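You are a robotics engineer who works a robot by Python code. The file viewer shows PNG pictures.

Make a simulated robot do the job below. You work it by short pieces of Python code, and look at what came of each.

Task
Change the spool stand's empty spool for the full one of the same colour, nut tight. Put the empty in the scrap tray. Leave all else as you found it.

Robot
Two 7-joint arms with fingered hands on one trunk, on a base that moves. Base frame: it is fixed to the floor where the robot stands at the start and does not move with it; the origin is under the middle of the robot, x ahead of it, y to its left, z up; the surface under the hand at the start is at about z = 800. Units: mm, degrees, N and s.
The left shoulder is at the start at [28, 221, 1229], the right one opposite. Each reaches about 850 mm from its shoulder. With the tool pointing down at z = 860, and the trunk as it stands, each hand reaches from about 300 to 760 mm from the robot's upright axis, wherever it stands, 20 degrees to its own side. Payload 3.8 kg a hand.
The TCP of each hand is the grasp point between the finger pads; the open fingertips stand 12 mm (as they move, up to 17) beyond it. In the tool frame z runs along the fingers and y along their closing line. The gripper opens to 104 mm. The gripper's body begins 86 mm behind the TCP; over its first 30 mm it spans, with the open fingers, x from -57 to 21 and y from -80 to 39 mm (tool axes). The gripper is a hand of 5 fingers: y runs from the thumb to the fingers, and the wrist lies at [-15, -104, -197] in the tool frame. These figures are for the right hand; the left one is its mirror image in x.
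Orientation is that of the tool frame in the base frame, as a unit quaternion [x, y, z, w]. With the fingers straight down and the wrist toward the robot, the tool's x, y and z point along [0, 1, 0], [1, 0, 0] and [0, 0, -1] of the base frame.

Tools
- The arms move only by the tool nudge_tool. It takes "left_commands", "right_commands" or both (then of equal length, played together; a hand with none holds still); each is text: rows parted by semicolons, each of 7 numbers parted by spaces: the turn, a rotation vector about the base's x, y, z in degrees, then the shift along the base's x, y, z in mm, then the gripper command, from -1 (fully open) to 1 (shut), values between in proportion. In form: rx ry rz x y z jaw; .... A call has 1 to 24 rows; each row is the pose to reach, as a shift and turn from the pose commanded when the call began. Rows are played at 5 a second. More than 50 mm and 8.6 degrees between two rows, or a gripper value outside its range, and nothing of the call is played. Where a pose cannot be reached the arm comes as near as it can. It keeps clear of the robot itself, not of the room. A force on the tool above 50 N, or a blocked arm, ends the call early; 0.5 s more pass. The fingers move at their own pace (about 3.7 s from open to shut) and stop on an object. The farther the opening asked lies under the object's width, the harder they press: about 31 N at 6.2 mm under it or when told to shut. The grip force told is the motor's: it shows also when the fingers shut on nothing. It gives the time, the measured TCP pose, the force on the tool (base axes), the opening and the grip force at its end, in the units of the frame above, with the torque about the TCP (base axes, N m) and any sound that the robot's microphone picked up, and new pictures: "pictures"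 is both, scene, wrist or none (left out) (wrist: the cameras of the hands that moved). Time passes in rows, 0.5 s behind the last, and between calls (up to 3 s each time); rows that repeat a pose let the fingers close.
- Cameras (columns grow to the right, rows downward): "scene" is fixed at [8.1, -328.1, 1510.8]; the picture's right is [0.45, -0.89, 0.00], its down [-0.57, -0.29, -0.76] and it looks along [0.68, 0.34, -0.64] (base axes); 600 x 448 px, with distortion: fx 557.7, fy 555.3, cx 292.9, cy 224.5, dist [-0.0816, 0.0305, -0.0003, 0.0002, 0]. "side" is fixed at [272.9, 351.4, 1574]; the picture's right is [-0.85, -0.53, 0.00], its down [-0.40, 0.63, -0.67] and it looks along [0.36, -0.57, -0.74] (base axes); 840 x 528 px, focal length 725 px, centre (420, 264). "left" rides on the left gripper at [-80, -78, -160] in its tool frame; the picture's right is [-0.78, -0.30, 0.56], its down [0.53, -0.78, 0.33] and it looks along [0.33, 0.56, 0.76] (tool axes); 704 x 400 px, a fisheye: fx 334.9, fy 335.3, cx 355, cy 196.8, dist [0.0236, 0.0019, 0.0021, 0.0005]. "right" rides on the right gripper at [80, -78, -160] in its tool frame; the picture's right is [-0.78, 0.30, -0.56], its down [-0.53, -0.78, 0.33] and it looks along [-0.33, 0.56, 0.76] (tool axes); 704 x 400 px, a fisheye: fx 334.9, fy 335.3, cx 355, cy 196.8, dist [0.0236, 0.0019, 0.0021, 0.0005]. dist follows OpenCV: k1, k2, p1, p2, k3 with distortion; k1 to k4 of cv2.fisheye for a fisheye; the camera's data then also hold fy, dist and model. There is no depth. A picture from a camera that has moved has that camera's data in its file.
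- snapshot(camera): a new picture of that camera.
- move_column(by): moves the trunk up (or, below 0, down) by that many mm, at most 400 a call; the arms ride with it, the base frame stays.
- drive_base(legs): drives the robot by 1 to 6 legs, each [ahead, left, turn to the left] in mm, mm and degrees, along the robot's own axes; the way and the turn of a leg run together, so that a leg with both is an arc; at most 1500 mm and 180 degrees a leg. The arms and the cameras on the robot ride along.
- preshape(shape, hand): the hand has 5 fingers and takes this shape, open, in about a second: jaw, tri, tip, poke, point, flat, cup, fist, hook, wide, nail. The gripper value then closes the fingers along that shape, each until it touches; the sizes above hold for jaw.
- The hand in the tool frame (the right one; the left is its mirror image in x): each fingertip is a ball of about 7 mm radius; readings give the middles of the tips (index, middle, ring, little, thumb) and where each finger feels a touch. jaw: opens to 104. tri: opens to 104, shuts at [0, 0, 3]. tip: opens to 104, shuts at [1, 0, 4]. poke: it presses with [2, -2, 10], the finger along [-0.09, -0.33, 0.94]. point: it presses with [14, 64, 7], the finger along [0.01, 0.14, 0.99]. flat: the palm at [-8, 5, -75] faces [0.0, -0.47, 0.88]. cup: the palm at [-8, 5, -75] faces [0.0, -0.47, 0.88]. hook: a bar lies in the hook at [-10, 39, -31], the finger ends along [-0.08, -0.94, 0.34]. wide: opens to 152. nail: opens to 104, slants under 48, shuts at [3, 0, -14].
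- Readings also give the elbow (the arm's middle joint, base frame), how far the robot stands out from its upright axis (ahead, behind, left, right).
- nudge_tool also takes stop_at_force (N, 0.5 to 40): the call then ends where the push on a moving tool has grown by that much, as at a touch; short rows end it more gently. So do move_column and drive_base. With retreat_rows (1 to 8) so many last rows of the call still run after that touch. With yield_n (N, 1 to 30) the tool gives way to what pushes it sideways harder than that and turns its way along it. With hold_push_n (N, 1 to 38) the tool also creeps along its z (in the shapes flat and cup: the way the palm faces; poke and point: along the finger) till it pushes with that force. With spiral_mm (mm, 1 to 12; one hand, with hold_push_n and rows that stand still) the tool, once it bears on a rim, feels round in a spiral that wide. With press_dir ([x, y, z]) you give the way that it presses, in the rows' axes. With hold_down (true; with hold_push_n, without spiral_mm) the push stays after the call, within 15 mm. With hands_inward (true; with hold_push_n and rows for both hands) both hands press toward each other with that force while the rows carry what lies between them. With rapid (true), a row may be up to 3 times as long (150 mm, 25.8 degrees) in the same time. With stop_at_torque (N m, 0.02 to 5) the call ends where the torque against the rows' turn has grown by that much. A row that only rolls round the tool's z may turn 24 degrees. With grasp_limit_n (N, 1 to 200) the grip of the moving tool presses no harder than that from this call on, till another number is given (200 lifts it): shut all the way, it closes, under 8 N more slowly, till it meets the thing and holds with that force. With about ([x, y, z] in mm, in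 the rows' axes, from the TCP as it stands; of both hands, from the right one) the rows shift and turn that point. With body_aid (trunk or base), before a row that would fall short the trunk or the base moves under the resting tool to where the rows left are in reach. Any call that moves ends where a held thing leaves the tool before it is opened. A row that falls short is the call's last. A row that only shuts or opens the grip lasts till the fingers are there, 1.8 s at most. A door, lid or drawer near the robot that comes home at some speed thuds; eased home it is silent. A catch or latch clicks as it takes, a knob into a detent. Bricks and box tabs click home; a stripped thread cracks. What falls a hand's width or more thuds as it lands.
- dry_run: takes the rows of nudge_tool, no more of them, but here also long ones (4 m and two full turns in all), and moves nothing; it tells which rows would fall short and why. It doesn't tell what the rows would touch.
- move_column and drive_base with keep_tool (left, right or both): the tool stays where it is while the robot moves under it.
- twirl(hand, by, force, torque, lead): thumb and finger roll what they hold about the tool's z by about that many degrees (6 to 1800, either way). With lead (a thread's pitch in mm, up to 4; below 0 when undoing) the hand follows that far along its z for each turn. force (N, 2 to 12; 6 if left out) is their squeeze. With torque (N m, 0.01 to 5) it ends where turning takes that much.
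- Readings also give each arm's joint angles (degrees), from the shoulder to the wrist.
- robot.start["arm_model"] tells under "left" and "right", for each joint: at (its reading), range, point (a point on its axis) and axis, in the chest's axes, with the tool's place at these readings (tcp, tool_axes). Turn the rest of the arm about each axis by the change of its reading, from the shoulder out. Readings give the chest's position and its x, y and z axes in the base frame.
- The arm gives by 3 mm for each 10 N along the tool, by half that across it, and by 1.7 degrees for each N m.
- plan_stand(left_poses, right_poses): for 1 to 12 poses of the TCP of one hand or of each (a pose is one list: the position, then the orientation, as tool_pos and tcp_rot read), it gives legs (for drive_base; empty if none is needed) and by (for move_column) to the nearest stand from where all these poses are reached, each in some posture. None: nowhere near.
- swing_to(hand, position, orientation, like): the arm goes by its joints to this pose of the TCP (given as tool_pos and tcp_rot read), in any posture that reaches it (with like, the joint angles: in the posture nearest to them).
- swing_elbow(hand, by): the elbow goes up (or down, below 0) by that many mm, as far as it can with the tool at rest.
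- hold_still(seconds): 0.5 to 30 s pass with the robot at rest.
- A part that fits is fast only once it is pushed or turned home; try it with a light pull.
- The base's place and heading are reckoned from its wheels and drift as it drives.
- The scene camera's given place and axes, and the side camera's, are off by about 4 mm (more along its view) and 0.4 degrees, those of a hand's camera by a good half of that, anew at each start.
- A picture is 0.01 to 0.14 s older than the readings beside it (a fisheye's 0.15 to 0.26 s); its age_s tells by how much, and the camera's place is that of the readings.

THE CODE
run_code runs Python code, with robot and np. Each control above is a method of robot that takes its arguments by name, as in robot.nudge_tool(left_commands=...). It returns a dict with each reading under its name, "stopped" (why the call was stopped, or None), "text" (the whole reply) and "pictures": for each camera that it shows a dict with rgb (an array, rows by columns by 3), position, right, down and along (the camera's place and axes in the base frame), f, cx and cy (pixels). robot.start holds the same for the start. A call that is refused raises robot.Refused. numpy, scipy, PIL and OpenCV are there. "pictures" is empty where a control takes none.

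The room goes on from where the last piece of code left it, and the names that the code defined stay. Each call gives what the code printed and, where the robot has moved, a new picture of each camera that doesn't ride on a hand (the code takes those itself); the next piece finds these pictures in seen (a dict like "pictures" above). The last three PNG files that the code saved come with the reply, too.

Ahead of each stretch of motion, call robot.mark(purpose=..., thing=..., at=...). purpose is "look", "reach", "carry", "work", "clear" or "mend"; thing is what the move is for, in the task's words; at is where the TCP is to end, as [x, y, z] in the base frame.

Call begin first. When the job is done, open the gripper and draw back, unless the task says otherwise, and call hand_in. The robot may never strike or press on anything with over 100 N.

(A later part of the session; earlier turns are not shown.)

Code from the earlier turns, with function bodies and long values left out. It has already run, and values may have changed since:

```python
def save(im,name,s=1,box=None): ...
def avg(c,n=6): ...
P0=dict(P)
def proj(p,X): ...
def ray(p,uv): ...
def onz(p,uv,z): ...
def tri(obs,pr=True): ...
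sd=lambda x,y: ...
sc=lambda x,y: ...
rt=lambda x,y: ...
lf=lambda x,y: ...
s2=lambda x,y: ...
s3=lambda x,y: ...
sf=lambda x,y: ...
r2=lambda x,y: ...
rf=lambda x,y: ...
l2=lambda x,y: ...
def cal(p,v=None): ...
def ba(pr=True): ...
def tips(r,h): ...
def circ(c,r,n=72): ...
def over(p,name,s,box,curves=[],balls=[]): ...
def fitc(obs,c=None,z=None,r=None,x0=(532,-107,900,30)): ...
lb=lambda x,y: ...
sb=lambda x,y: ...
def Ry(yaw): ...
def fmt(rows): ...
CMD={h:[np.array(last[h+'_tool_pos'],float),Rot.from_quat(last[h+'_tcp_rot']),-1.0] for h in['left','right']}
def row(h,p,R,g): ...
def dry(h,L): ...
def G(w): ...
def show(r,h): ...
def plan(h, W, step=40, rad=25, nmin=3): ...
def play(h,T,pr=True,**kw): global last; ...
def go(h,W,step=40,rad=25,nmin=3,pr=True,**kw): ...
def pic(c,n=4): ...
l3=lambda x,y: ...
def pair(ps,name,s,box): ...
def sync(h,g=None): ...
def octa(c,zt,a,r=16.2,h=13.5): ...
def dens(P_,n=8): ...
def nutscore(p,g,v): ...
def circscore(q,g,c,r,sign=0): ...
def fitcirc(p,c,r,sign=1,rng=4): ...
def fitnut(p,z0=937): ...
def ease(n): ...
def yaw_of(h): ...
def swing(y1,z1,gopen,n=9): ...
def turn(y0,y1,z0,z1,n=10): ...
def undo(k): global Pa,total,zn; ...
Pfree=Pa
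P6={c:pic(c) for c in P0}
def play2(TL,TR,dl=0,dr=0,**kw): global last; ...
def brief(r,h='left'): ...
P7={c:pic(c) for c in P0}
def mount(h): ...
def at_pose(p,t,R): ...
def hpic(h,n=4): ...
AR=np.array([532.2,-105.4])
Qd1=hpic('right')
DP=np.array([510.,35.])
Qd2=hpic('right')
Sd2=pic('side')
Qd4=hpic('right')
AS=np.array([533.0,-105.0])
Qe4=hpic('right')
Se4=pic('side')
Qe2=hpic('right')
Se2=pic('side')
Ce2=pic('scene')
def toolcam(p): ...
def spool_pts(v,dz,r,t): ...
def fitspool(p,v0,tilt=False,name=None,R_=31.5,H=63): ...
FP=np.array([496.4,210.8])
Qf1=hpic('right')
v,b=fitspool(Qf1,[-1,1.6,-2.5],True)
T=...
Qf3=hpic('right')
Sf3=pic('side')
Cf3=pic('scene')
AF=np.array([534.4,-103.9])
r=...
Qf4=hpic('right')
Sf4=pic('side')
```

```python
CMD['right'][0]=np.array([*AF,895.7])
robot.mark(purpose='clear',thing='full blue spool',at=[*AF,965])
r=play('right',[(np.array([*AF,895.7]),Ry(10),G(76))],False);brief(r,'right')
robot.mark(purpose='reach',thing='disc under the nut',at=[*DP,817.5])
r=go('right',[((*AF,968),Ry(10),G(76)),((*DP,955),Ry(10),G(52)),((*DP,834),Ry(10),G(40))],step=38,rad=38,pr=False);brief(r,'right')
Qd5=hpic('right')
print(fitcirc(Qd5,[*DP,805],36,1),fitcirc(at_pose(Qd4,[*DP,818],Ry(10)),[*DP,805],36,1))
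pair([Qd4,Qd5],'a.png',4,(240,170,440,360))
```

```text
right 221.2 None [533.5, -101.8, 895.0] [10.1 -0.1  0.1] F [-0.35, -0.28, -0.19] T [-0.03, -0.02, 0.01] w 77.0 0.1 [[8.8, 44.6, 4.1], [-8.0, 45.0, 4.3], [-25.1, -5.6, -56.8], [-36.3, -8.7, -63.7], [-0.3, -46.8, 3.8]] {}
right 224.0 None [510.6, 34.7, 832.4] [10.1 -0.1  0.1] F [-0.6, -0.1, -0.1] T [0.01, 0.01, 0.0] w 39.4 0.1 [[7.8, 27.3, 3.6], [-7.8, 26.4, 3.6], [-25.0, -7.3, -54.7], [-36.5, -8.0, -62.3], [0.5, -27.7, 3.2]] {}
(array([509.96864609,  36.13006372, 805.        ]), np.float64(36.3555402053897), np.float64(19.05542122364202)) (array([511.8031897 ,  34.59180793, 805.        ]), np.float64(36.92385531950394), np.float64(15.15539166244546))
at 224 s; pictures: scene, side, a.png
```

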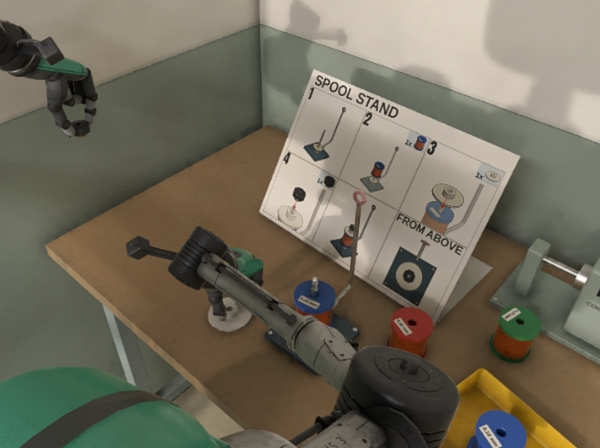

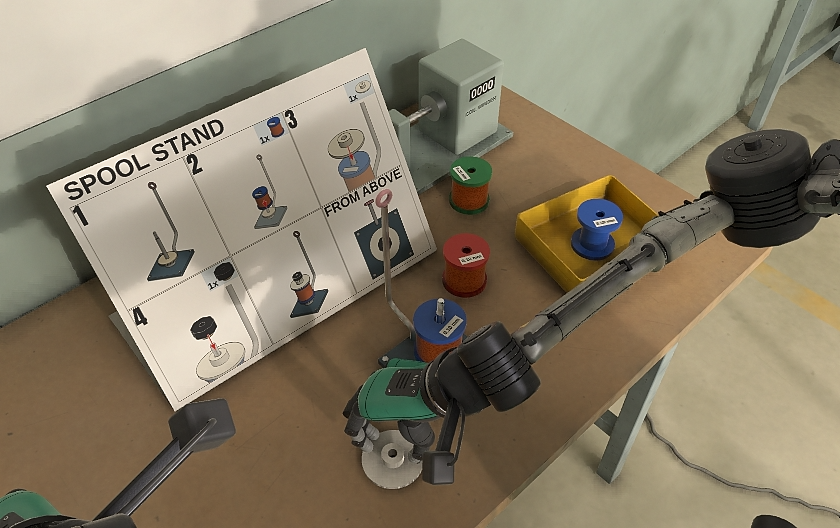

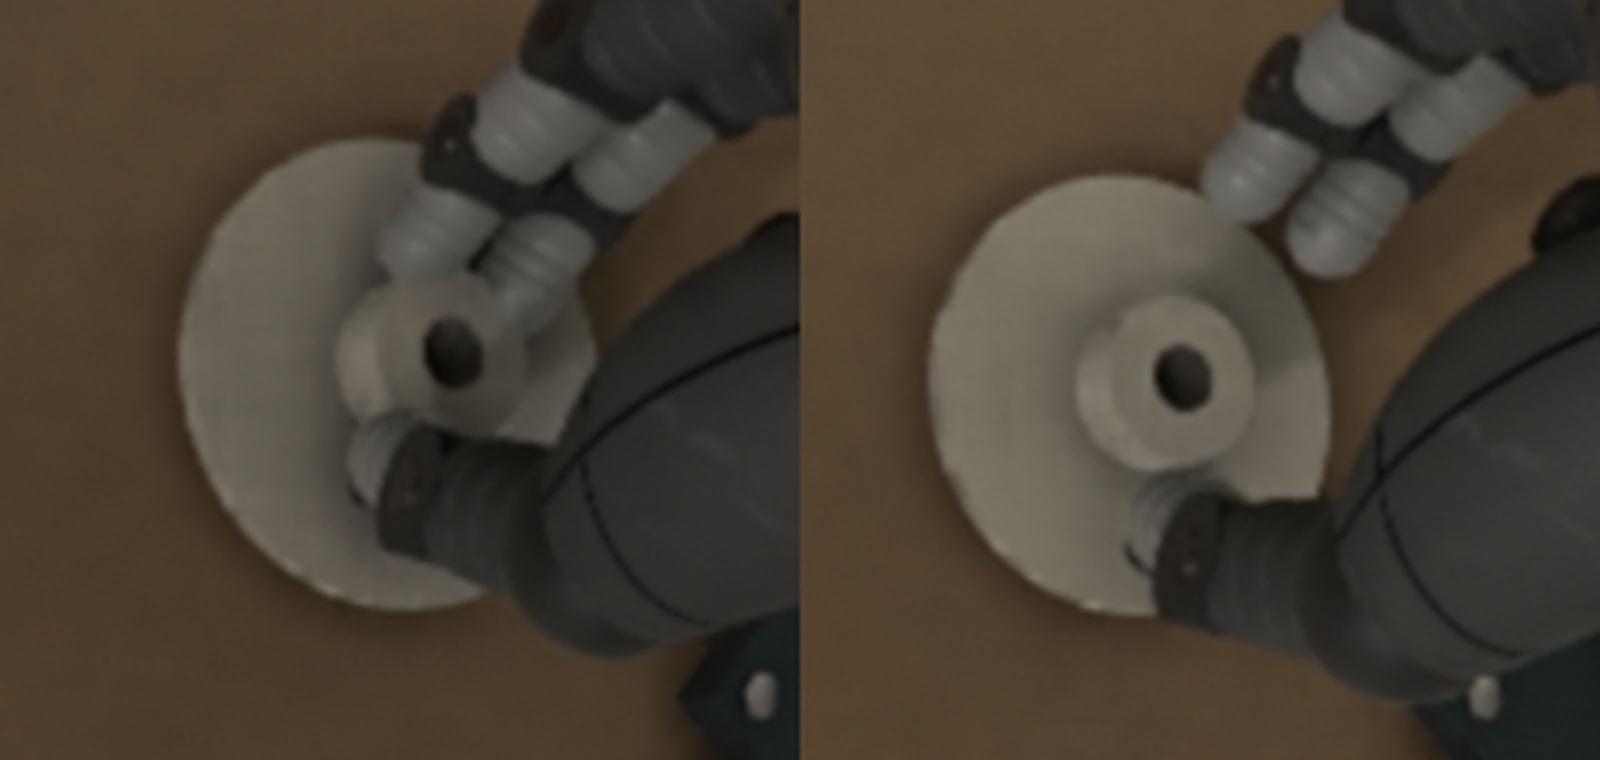

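```python
r=go('right',[((509.4,35.5,817),Ry(10),G(35))],step=6,pr=False,stop_at_force=4);brief(r,'right')
CMD['right'][0][:2]=[509.4,35.5]
r=play('right',[(CMD['right'][0].copy(),Ry(10),1.0)]*2,False,grasp_limit_n=14);brief(r,'right')
Qd6=hpic('right')
if sum(t is not None for t in r['right_touch'])==3 and r['right_gripper_width']>13:
    robot.mark(purpose='carry',thing='disc under the nut',at=[*AR,914])
    r=go('right',[((509.4,35.5,962),Ry(10),1.0),((*AR,980),Ry(10),1.0),((*AR,960),Ry(10),1.0)],step=36,rad=45,pr=False);brief(r,'right')
Qd7=hpic('right');Sd7=pic('side');Cd7=pic('scene')
pair([Qd4,Qd6],'a.png',4,(240,170,440,360))
pair([Qd2,Qd7],'b.png',4,(240,170,440,370))
pair([Sd2,Sd7],'c.png',8,(400,250,490,350))
```

```text
right 225.4 None [507.4, 36.0, 816.3] [10.3 -0.1  0.2] F [0.8, 0.4, 2.4] T [0.07, -0.03, 0.02] w 35.5 0.1 [[8.4, 23.9, 4.7], [-7.3, 25.7, 4.1], [-25.0, -7.3, -54.7], [-36.5, -8.1, -61.7], [-0.3, -25.2, 3.5]] {'right_touch': [[10.4, 26.2, 11.8], None, None, None, [4.0, -28.3, 11.8]]}
right 227.2 None [507.4, 36.0, 816.5] [10.3 -0.1  0.2] F [0.0, -0.02, 3.43] T [-0.02, 0.04, 0.01] w 17.2 14.0 [[8.6, 13.9, 3.1], [-8.8, 17.2, 3.5], [-25.5, -7.0, -62.4], [-36.2, -7.5, -67.9], [-0.1, -17.2, 3.6]] {'right_touch': [[4.6, 11.0, 4.5], [-7.8, 13.2, 4.0], None, None, [0.2, -12.9, 5.3]]}
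right 230.1 None [532.8, -107.4, 959.9] [10.1  0.   0.2] F [0.5, 0.7, -1.1] T [-0.02, -0.02, 0.02] w 16.1 9.9 [[8.6, 13.9, 3.1], [-8.8, 17.2, 3.5], [-24.7, -3.4, -65.8], [-37.0, -5.9, -71.0], [-0.1, -17.2, 3.6]] {'right_touch': [[4.4, 10.3, 3.1], [-8.0, 11.8, 3.6], None, None, [-0.7, -13.1, 3.9]]}
at 230 s; pictures: scene, side, a.png, b.png, c.png
```

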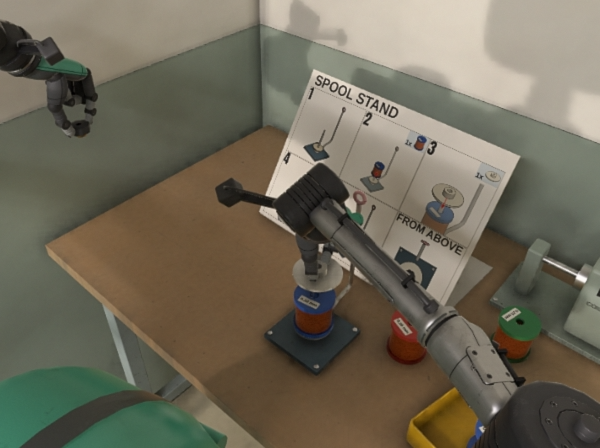

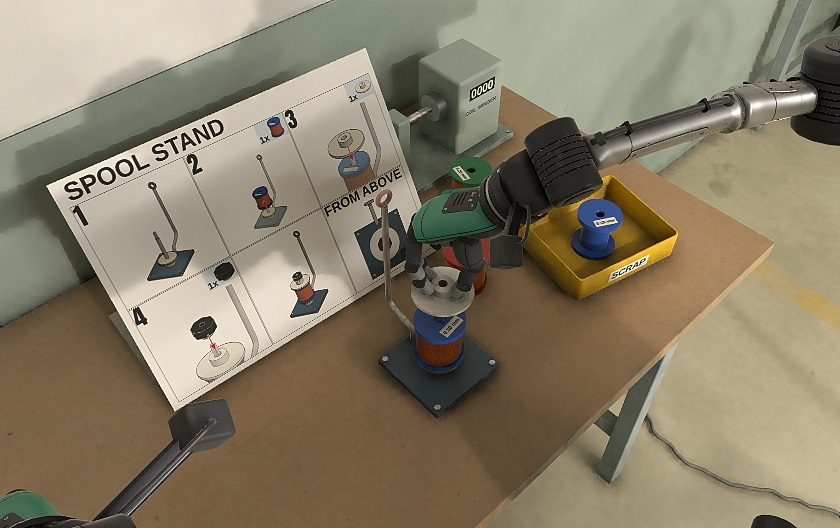

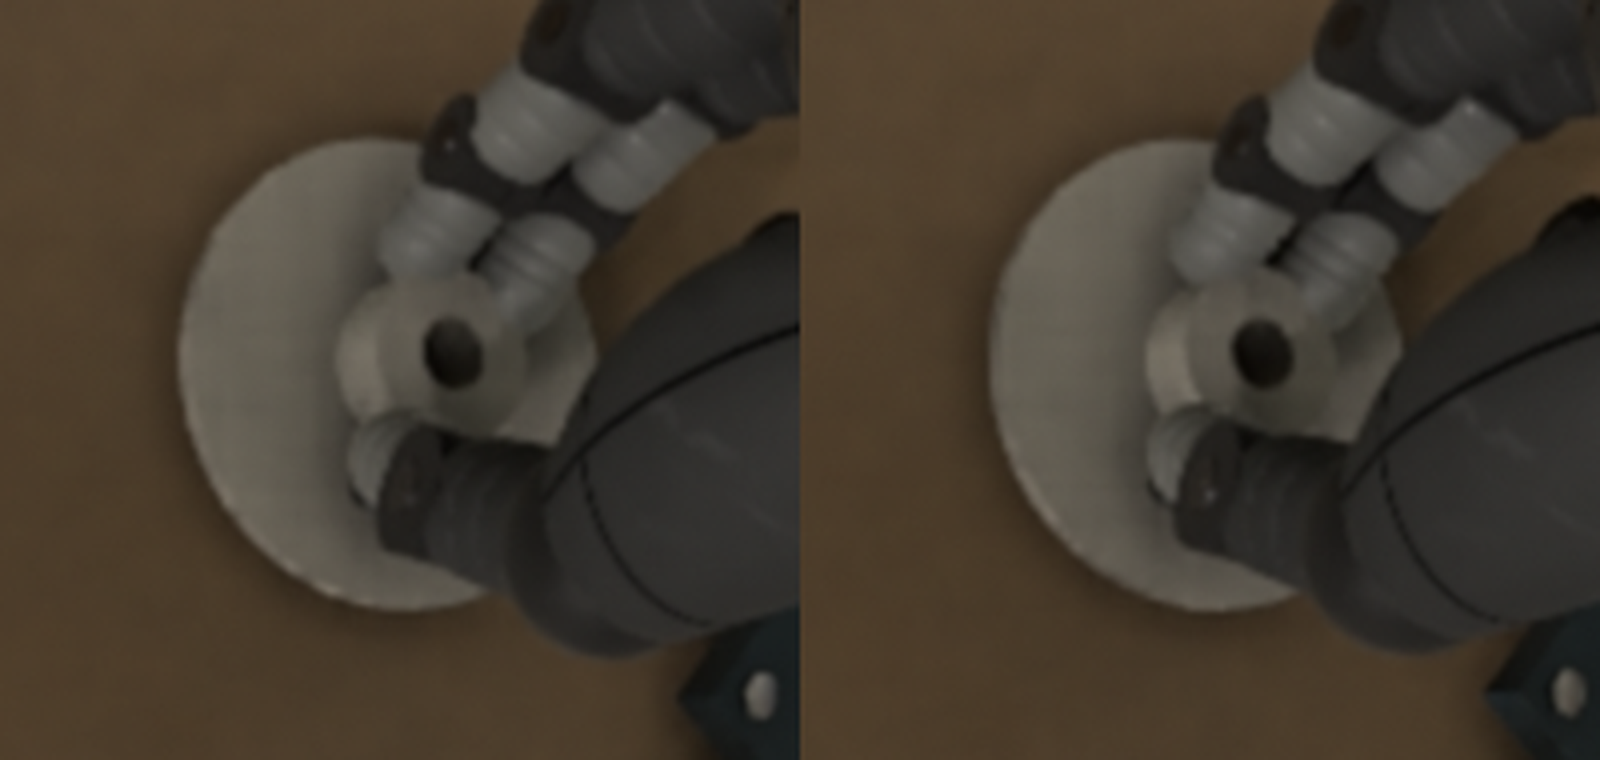

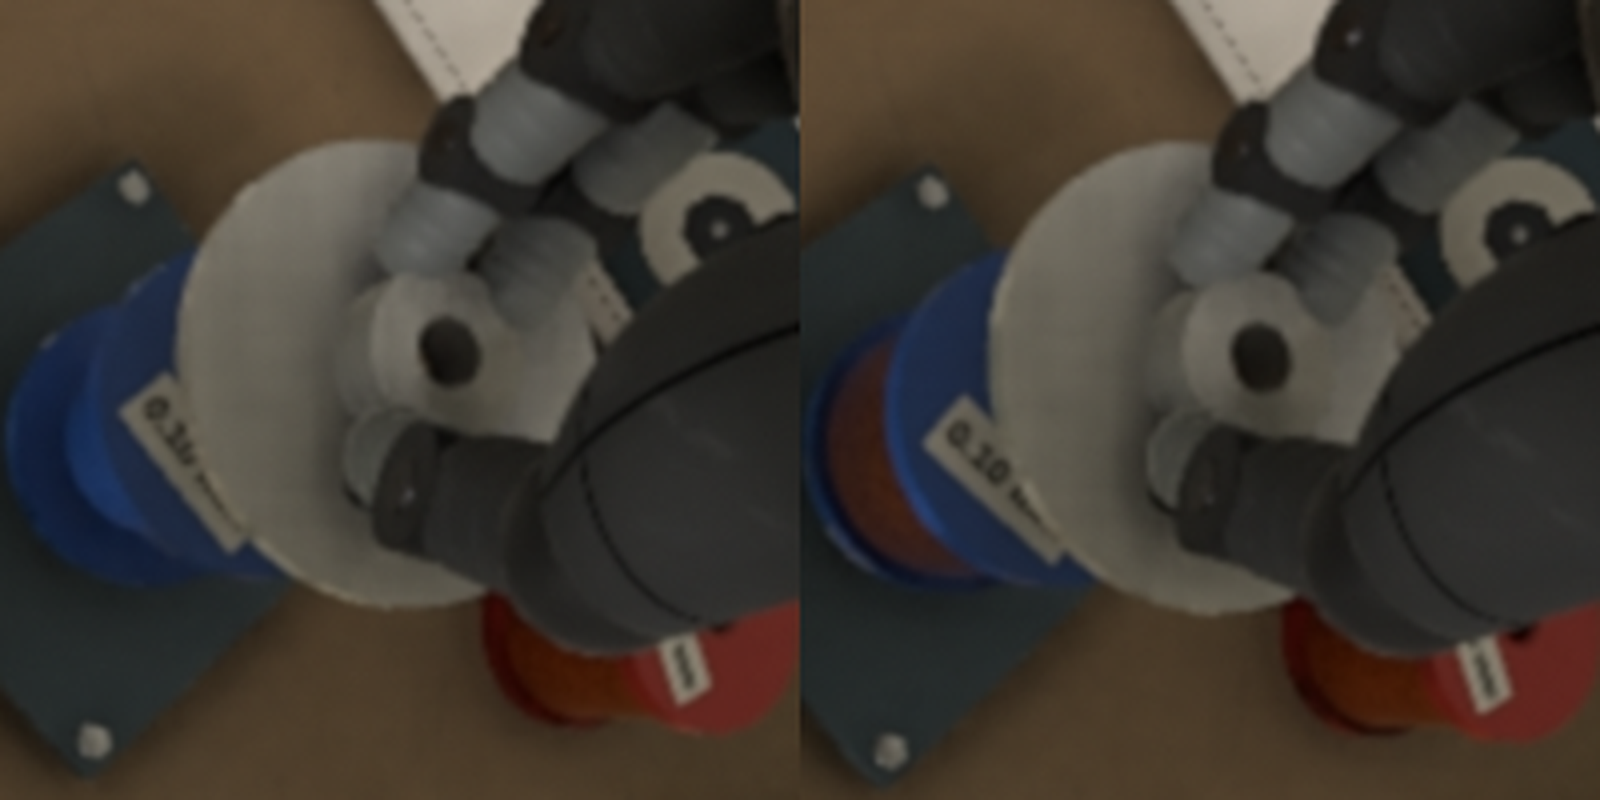

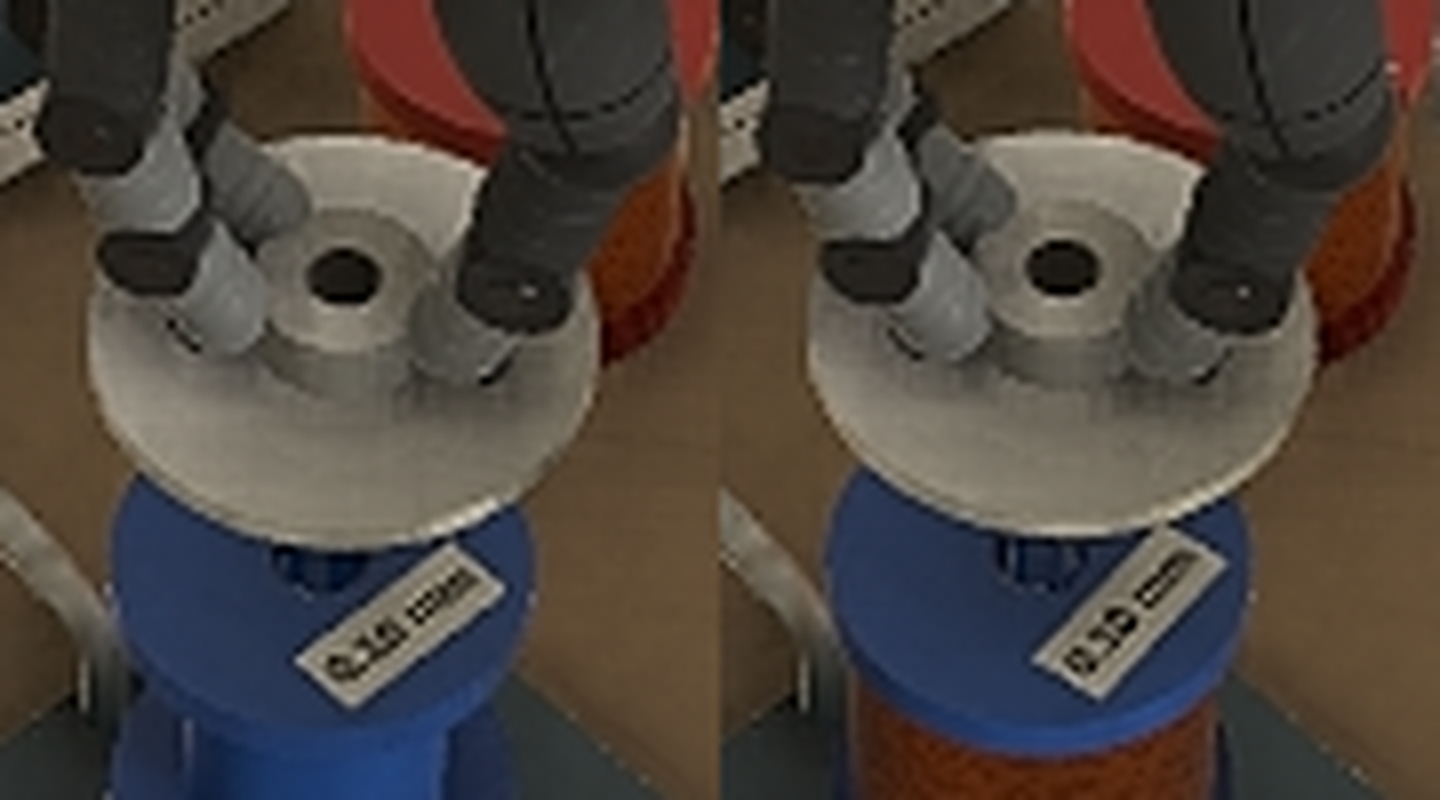

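```python
AD=AR+[-1.0,1.5]
r=go('right',[((*AD,955),Ry(10),1.0),((*AD,910),Ry(10),1.0)],step=4,rad=3,pr=False,stop_at_force=4);brief(r,'right')
CMD['right'][0][:2]=AD
Qd8=hpic('right');Sd8=pic('side')
pair([Qd1,Qd8],'a.png',4,(240,170,440,360))
pair([P7['side'],Sd8],'c.png',8,(400,270,490,380))
```

```text
right 233.0 stopped in row 12 (right hand): the force on the tool changed by as much as was asked; the commanded pose now lies on the row's line, as far along as the tool got [532.0, -103.7, 926.6] [10.3 -0.1  0.2] F [1.6, 0.4, 0.4] T [0.03, -0.03, 0.04] w 16.7 12.5 [[8.3, 14.8, 4.4], [-7.9, 16.8, 4.3], [-24.7, -3.4, -65.8], [-37.0, -5.9, -71.0], [-1.2, -17.2, 2.1]] {'right_touch': [[5.9, 11.5, 5.5], [-8.3, 12.8, 4.3], None, None, [-1.0, -11.7, 3.8]], 'stopped in row 12 (right hand)': "the force on the tool changed by as much as was asked; the commanded pose now lies on the row's line, as far along as the tool got"}
at 233 s; pictures: scene, side, a.png, c.png
```

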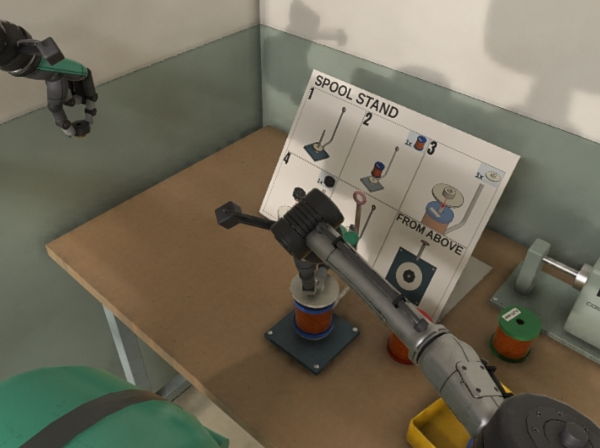

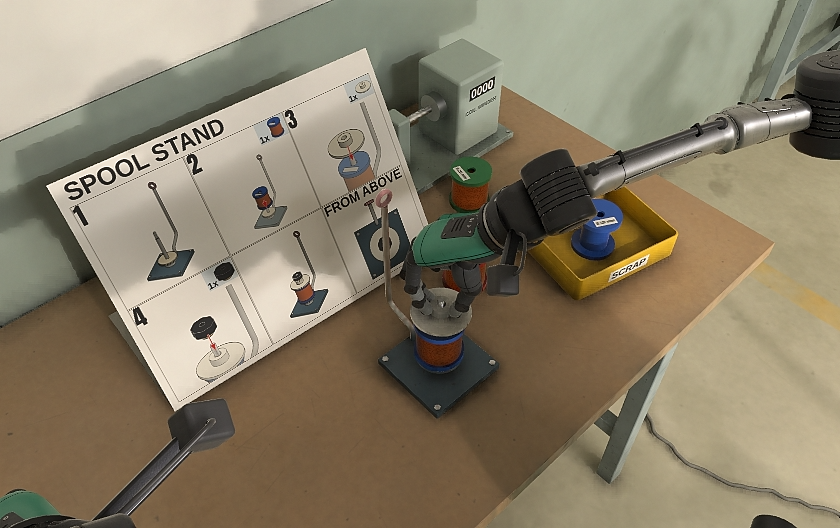

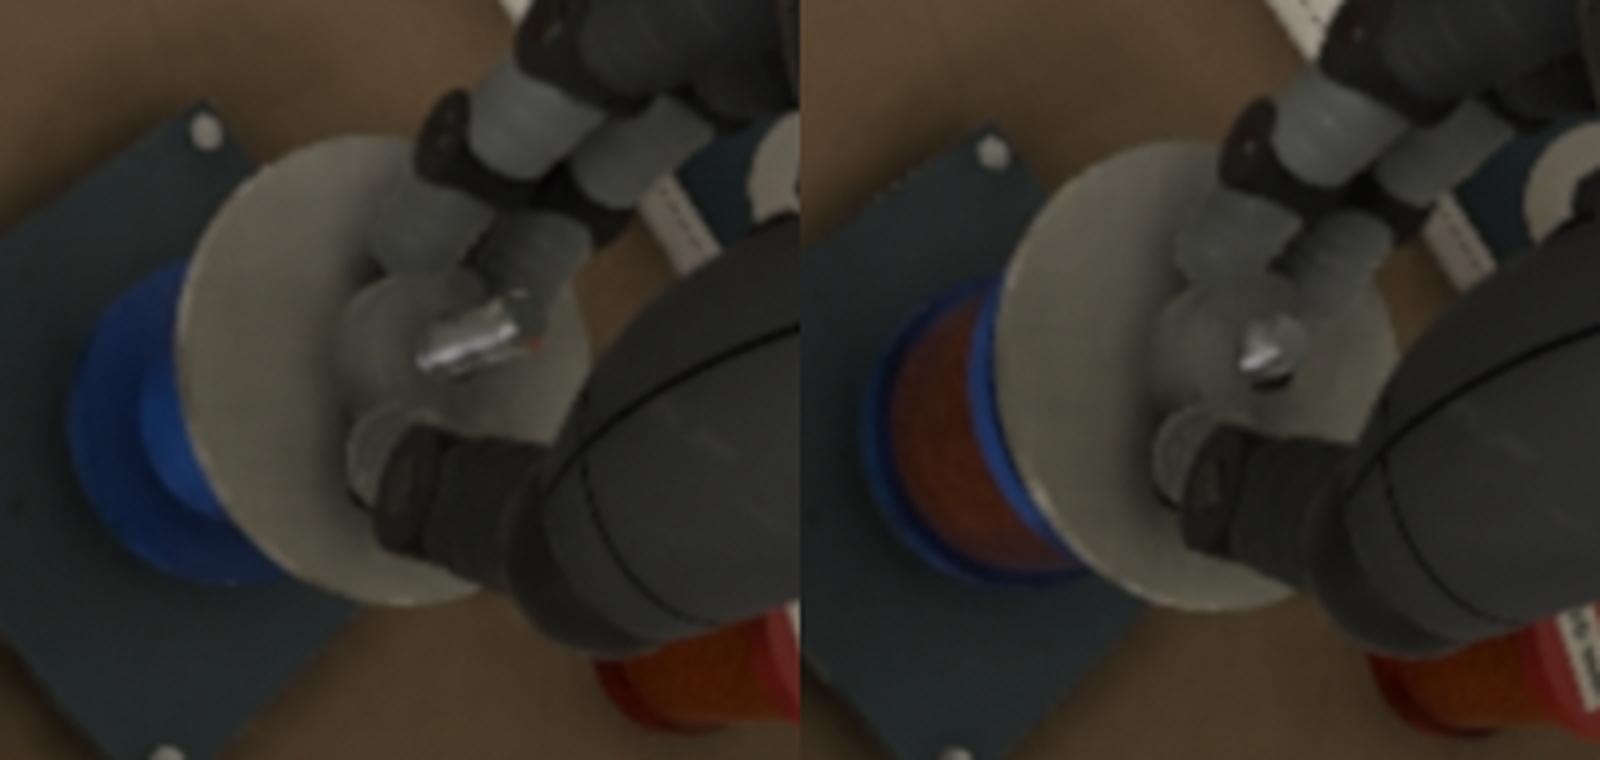

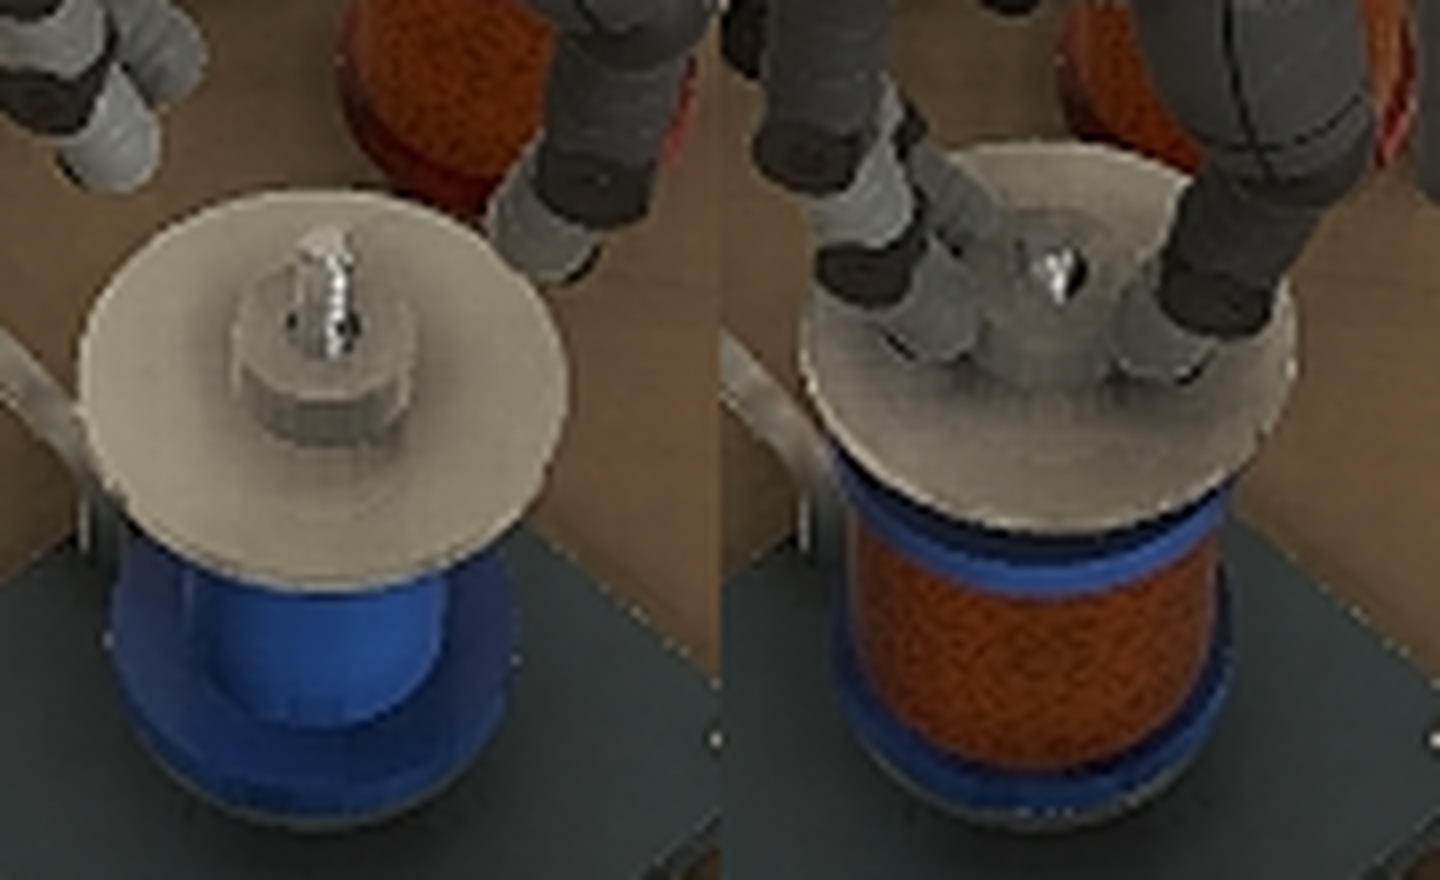

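```python
AD=AD+[1.7,0.5];z=CMD['right'][0][2]
r=go('right',[((*AD,z),Ry(10),1.0),((*AD,910),Ry(10),1.0)],step=2.2,rad=1,pr=False,stop_at_force=5);brief(r,'right')
CMD['right'][0][:2]=AD
Qd8=hpic('right');Sd8=pic('side')
pair([Qd1,Qd8],'a.png',4,(240,170,440,360))
pair([P7['side'],Sd8],'b.png',8,(400,270,490,380))
Ln=hpic('left',8)
im=np.concatenate([p['rgb'][215:305,320:420] for p in[Pfree,Ln]],1).astype(float)
save(np.clip((im/110)**.8*255,0,255),'c.png',8)
```

```text
right 236.2 stopped in row 12 (right hand): the force on the tool changed by as much as was asked; the commanded pose now lies on the row's line, as far along as the tool got [531.7, -103.4, 913.9] [10.3  0.   0.2] F [0.6, 0.9, 0.8] T [-0.01, 0.02, 0.02] w 16.0 14.0 [[8.7, 13.0, 4.9], [-8.9, 16.8, 4.0], [-24.7, -3.4, -65.8], [-37.0, -5.9, -71.0], [-0.2, -17.0, 3.1]] {'right_touch': [[5.0, 10.4, 3.8], [-8.5, 11.4, 4.0], None, None, [0.7, -13.4, 3.7]], 'stopped in row 12 (right hand)': "the force on the tool changed by as much as was asked; the commanded pose now lies on the row's line, as far along as the tool got"}
at 236 s; pictures: scene, side, a.png, b.png, c.png
```

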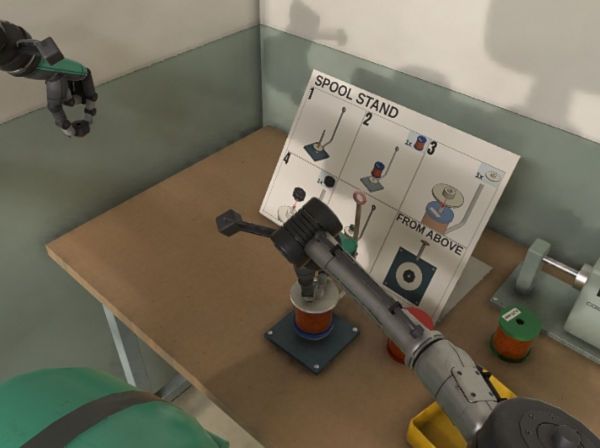

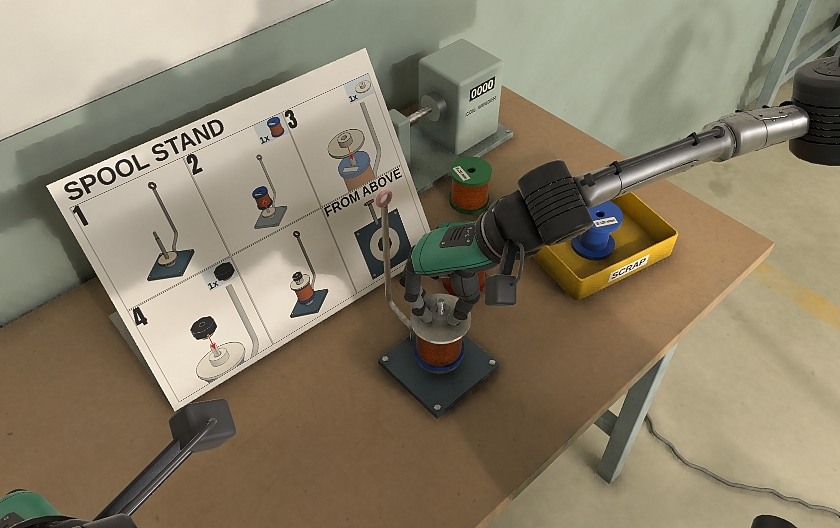

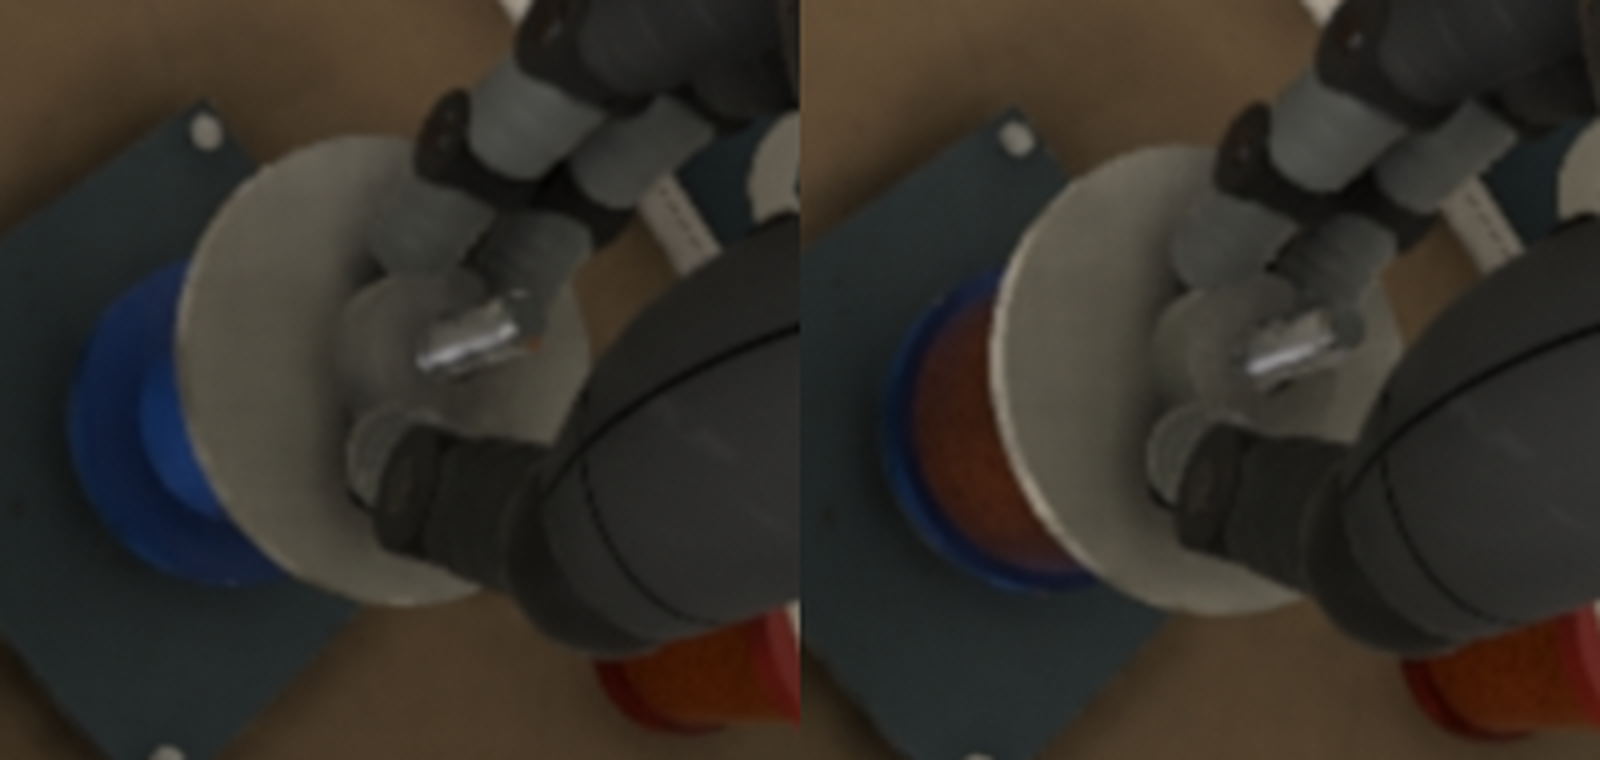

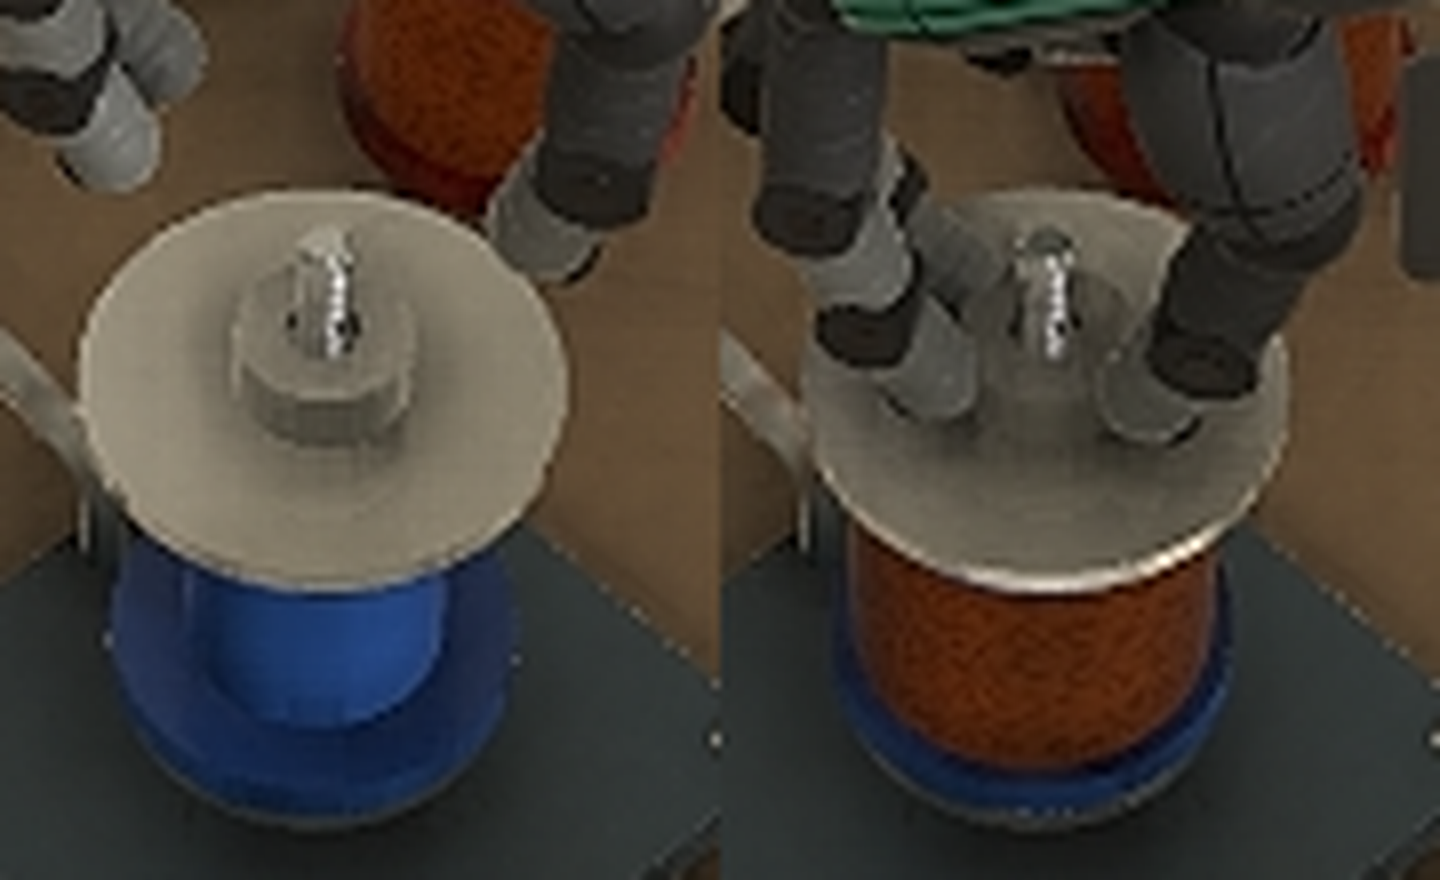

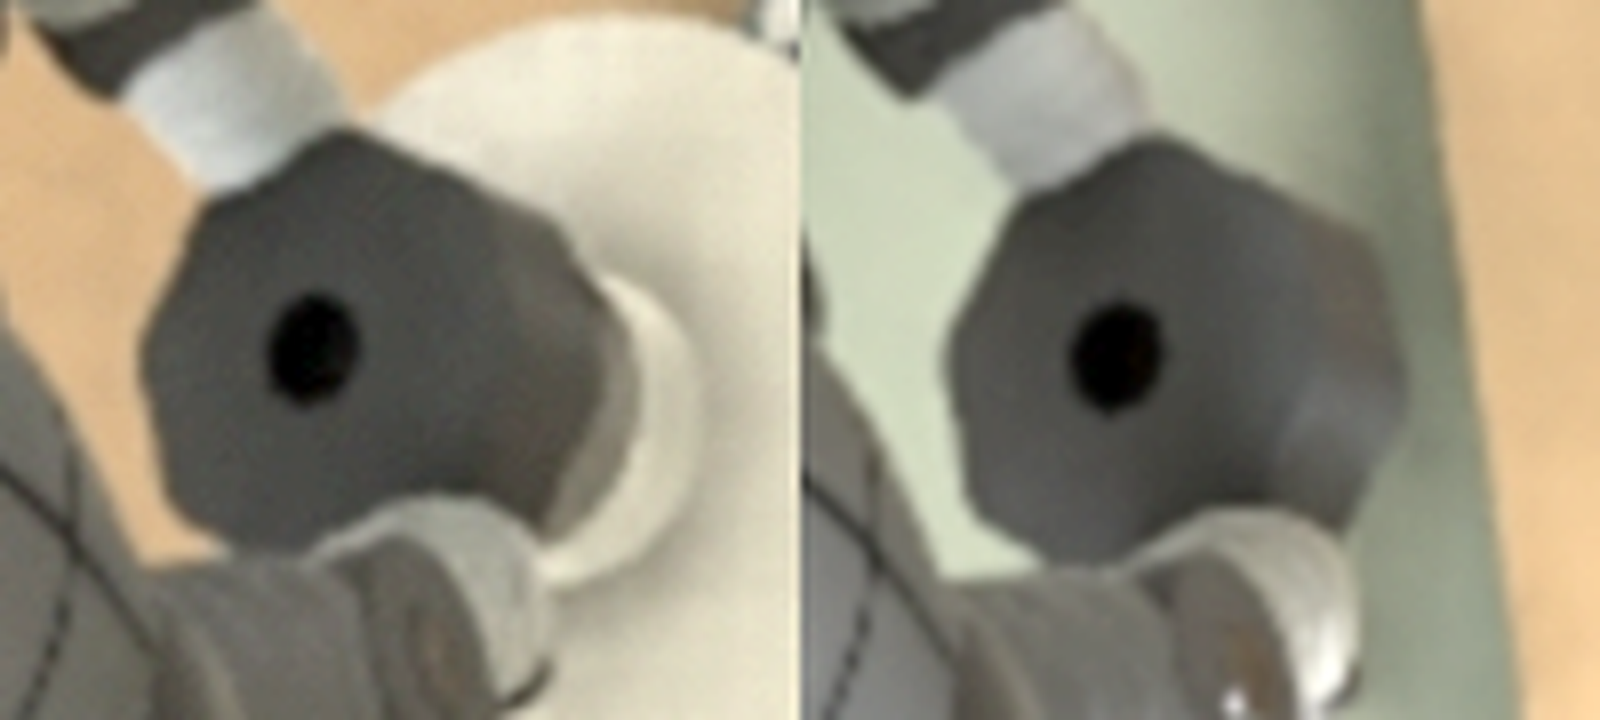

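```python
CMD['right'][0]=np.array([*AD,914.3])
robot.mark(purpose='clear',thing='disc under the nut',at=[380,-345,1060])
r=play('right',[(np.array([*AD,914.3]),Ry(10),G(38))],False);brief(r,'right')
robot.mark(purpose='carry',thing='nut',at=[532.8,-106,938])
TR=plan('right',[((*AD,990),Ry(10),G(52)),((380,-345,1060),Ry(0),-1.0)],step=38,rad=30)
TL=plan('left',[((532.8,-106,1010),Ry(40),1.0),((532.8,-106,962),Ry(40),1.0)],step=38,rad=30)
print(len(TL),len(TR))
r=play2(TL,TR,dl=3);brief(r,'left');brief(r,'right')
PA={c:pic(c) for c in P0}
pair([P6['left'],PA['left']],'a.png',4.5,(290,180,480,350))
pair([P6['side'],PA['side']],'b.png',8,(400,260,490,360))
save(PA['right']['rgb'],'c.png',9,(100,0,220,100))
```

```text
right 237.9 None [531.6, -103.5, 913.8] [10.1  0.   0.2] F [-0.08, 0.07, 1.37] T [-0.01, 0.03, -0.01] w 39.3 10.5 [[9.2, 26.7, 5.2], [-8.1, 28.4, 4.2], [-25.0, -7.1, -56.3], [-36.0, -8.6, -61.4], [-0.2, -28.0, 2.9]] {'right_touch': [None, None, None, None, [4.3, -30.6, 12.1]]}
16 13
left 242.4 None [532.4, -106.2, 959.2] [39.8 -0.2 -0.2] F [-0.6, -0.2, -0.1] T [-0.03, 0.01, -0.02] w 24.0 4.5 [[0.4, 19.6, 4.2], [9.9, -3.6, -56.9], [24.6, -5.3, -64.1], [37.3, -5.4, -68.6], [0.6, -21.8, 2.7]] {'left_touch': [[-1.2, 14.5, 4.0], None, None, None, [0.9, -17.0, 2.9]]}
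right 242.4 None [379.5, -345.8, 1058.5] [-0.  -0.2 -0.3] F [-0.1, 0.4, 0.0] T [0.03, 0.02, 0.01] w 97.4 0.0 [[8.9, 54.2, 3.9], [-8.7, 59.4, 3.3], [-25.2, -6.5, -54.8], [-36.0, -8.6, -61.4], [0.6, -59.9, 2.3]] {}
at 250 s; pictures: scene, side, a.png, b.png, c.png
```

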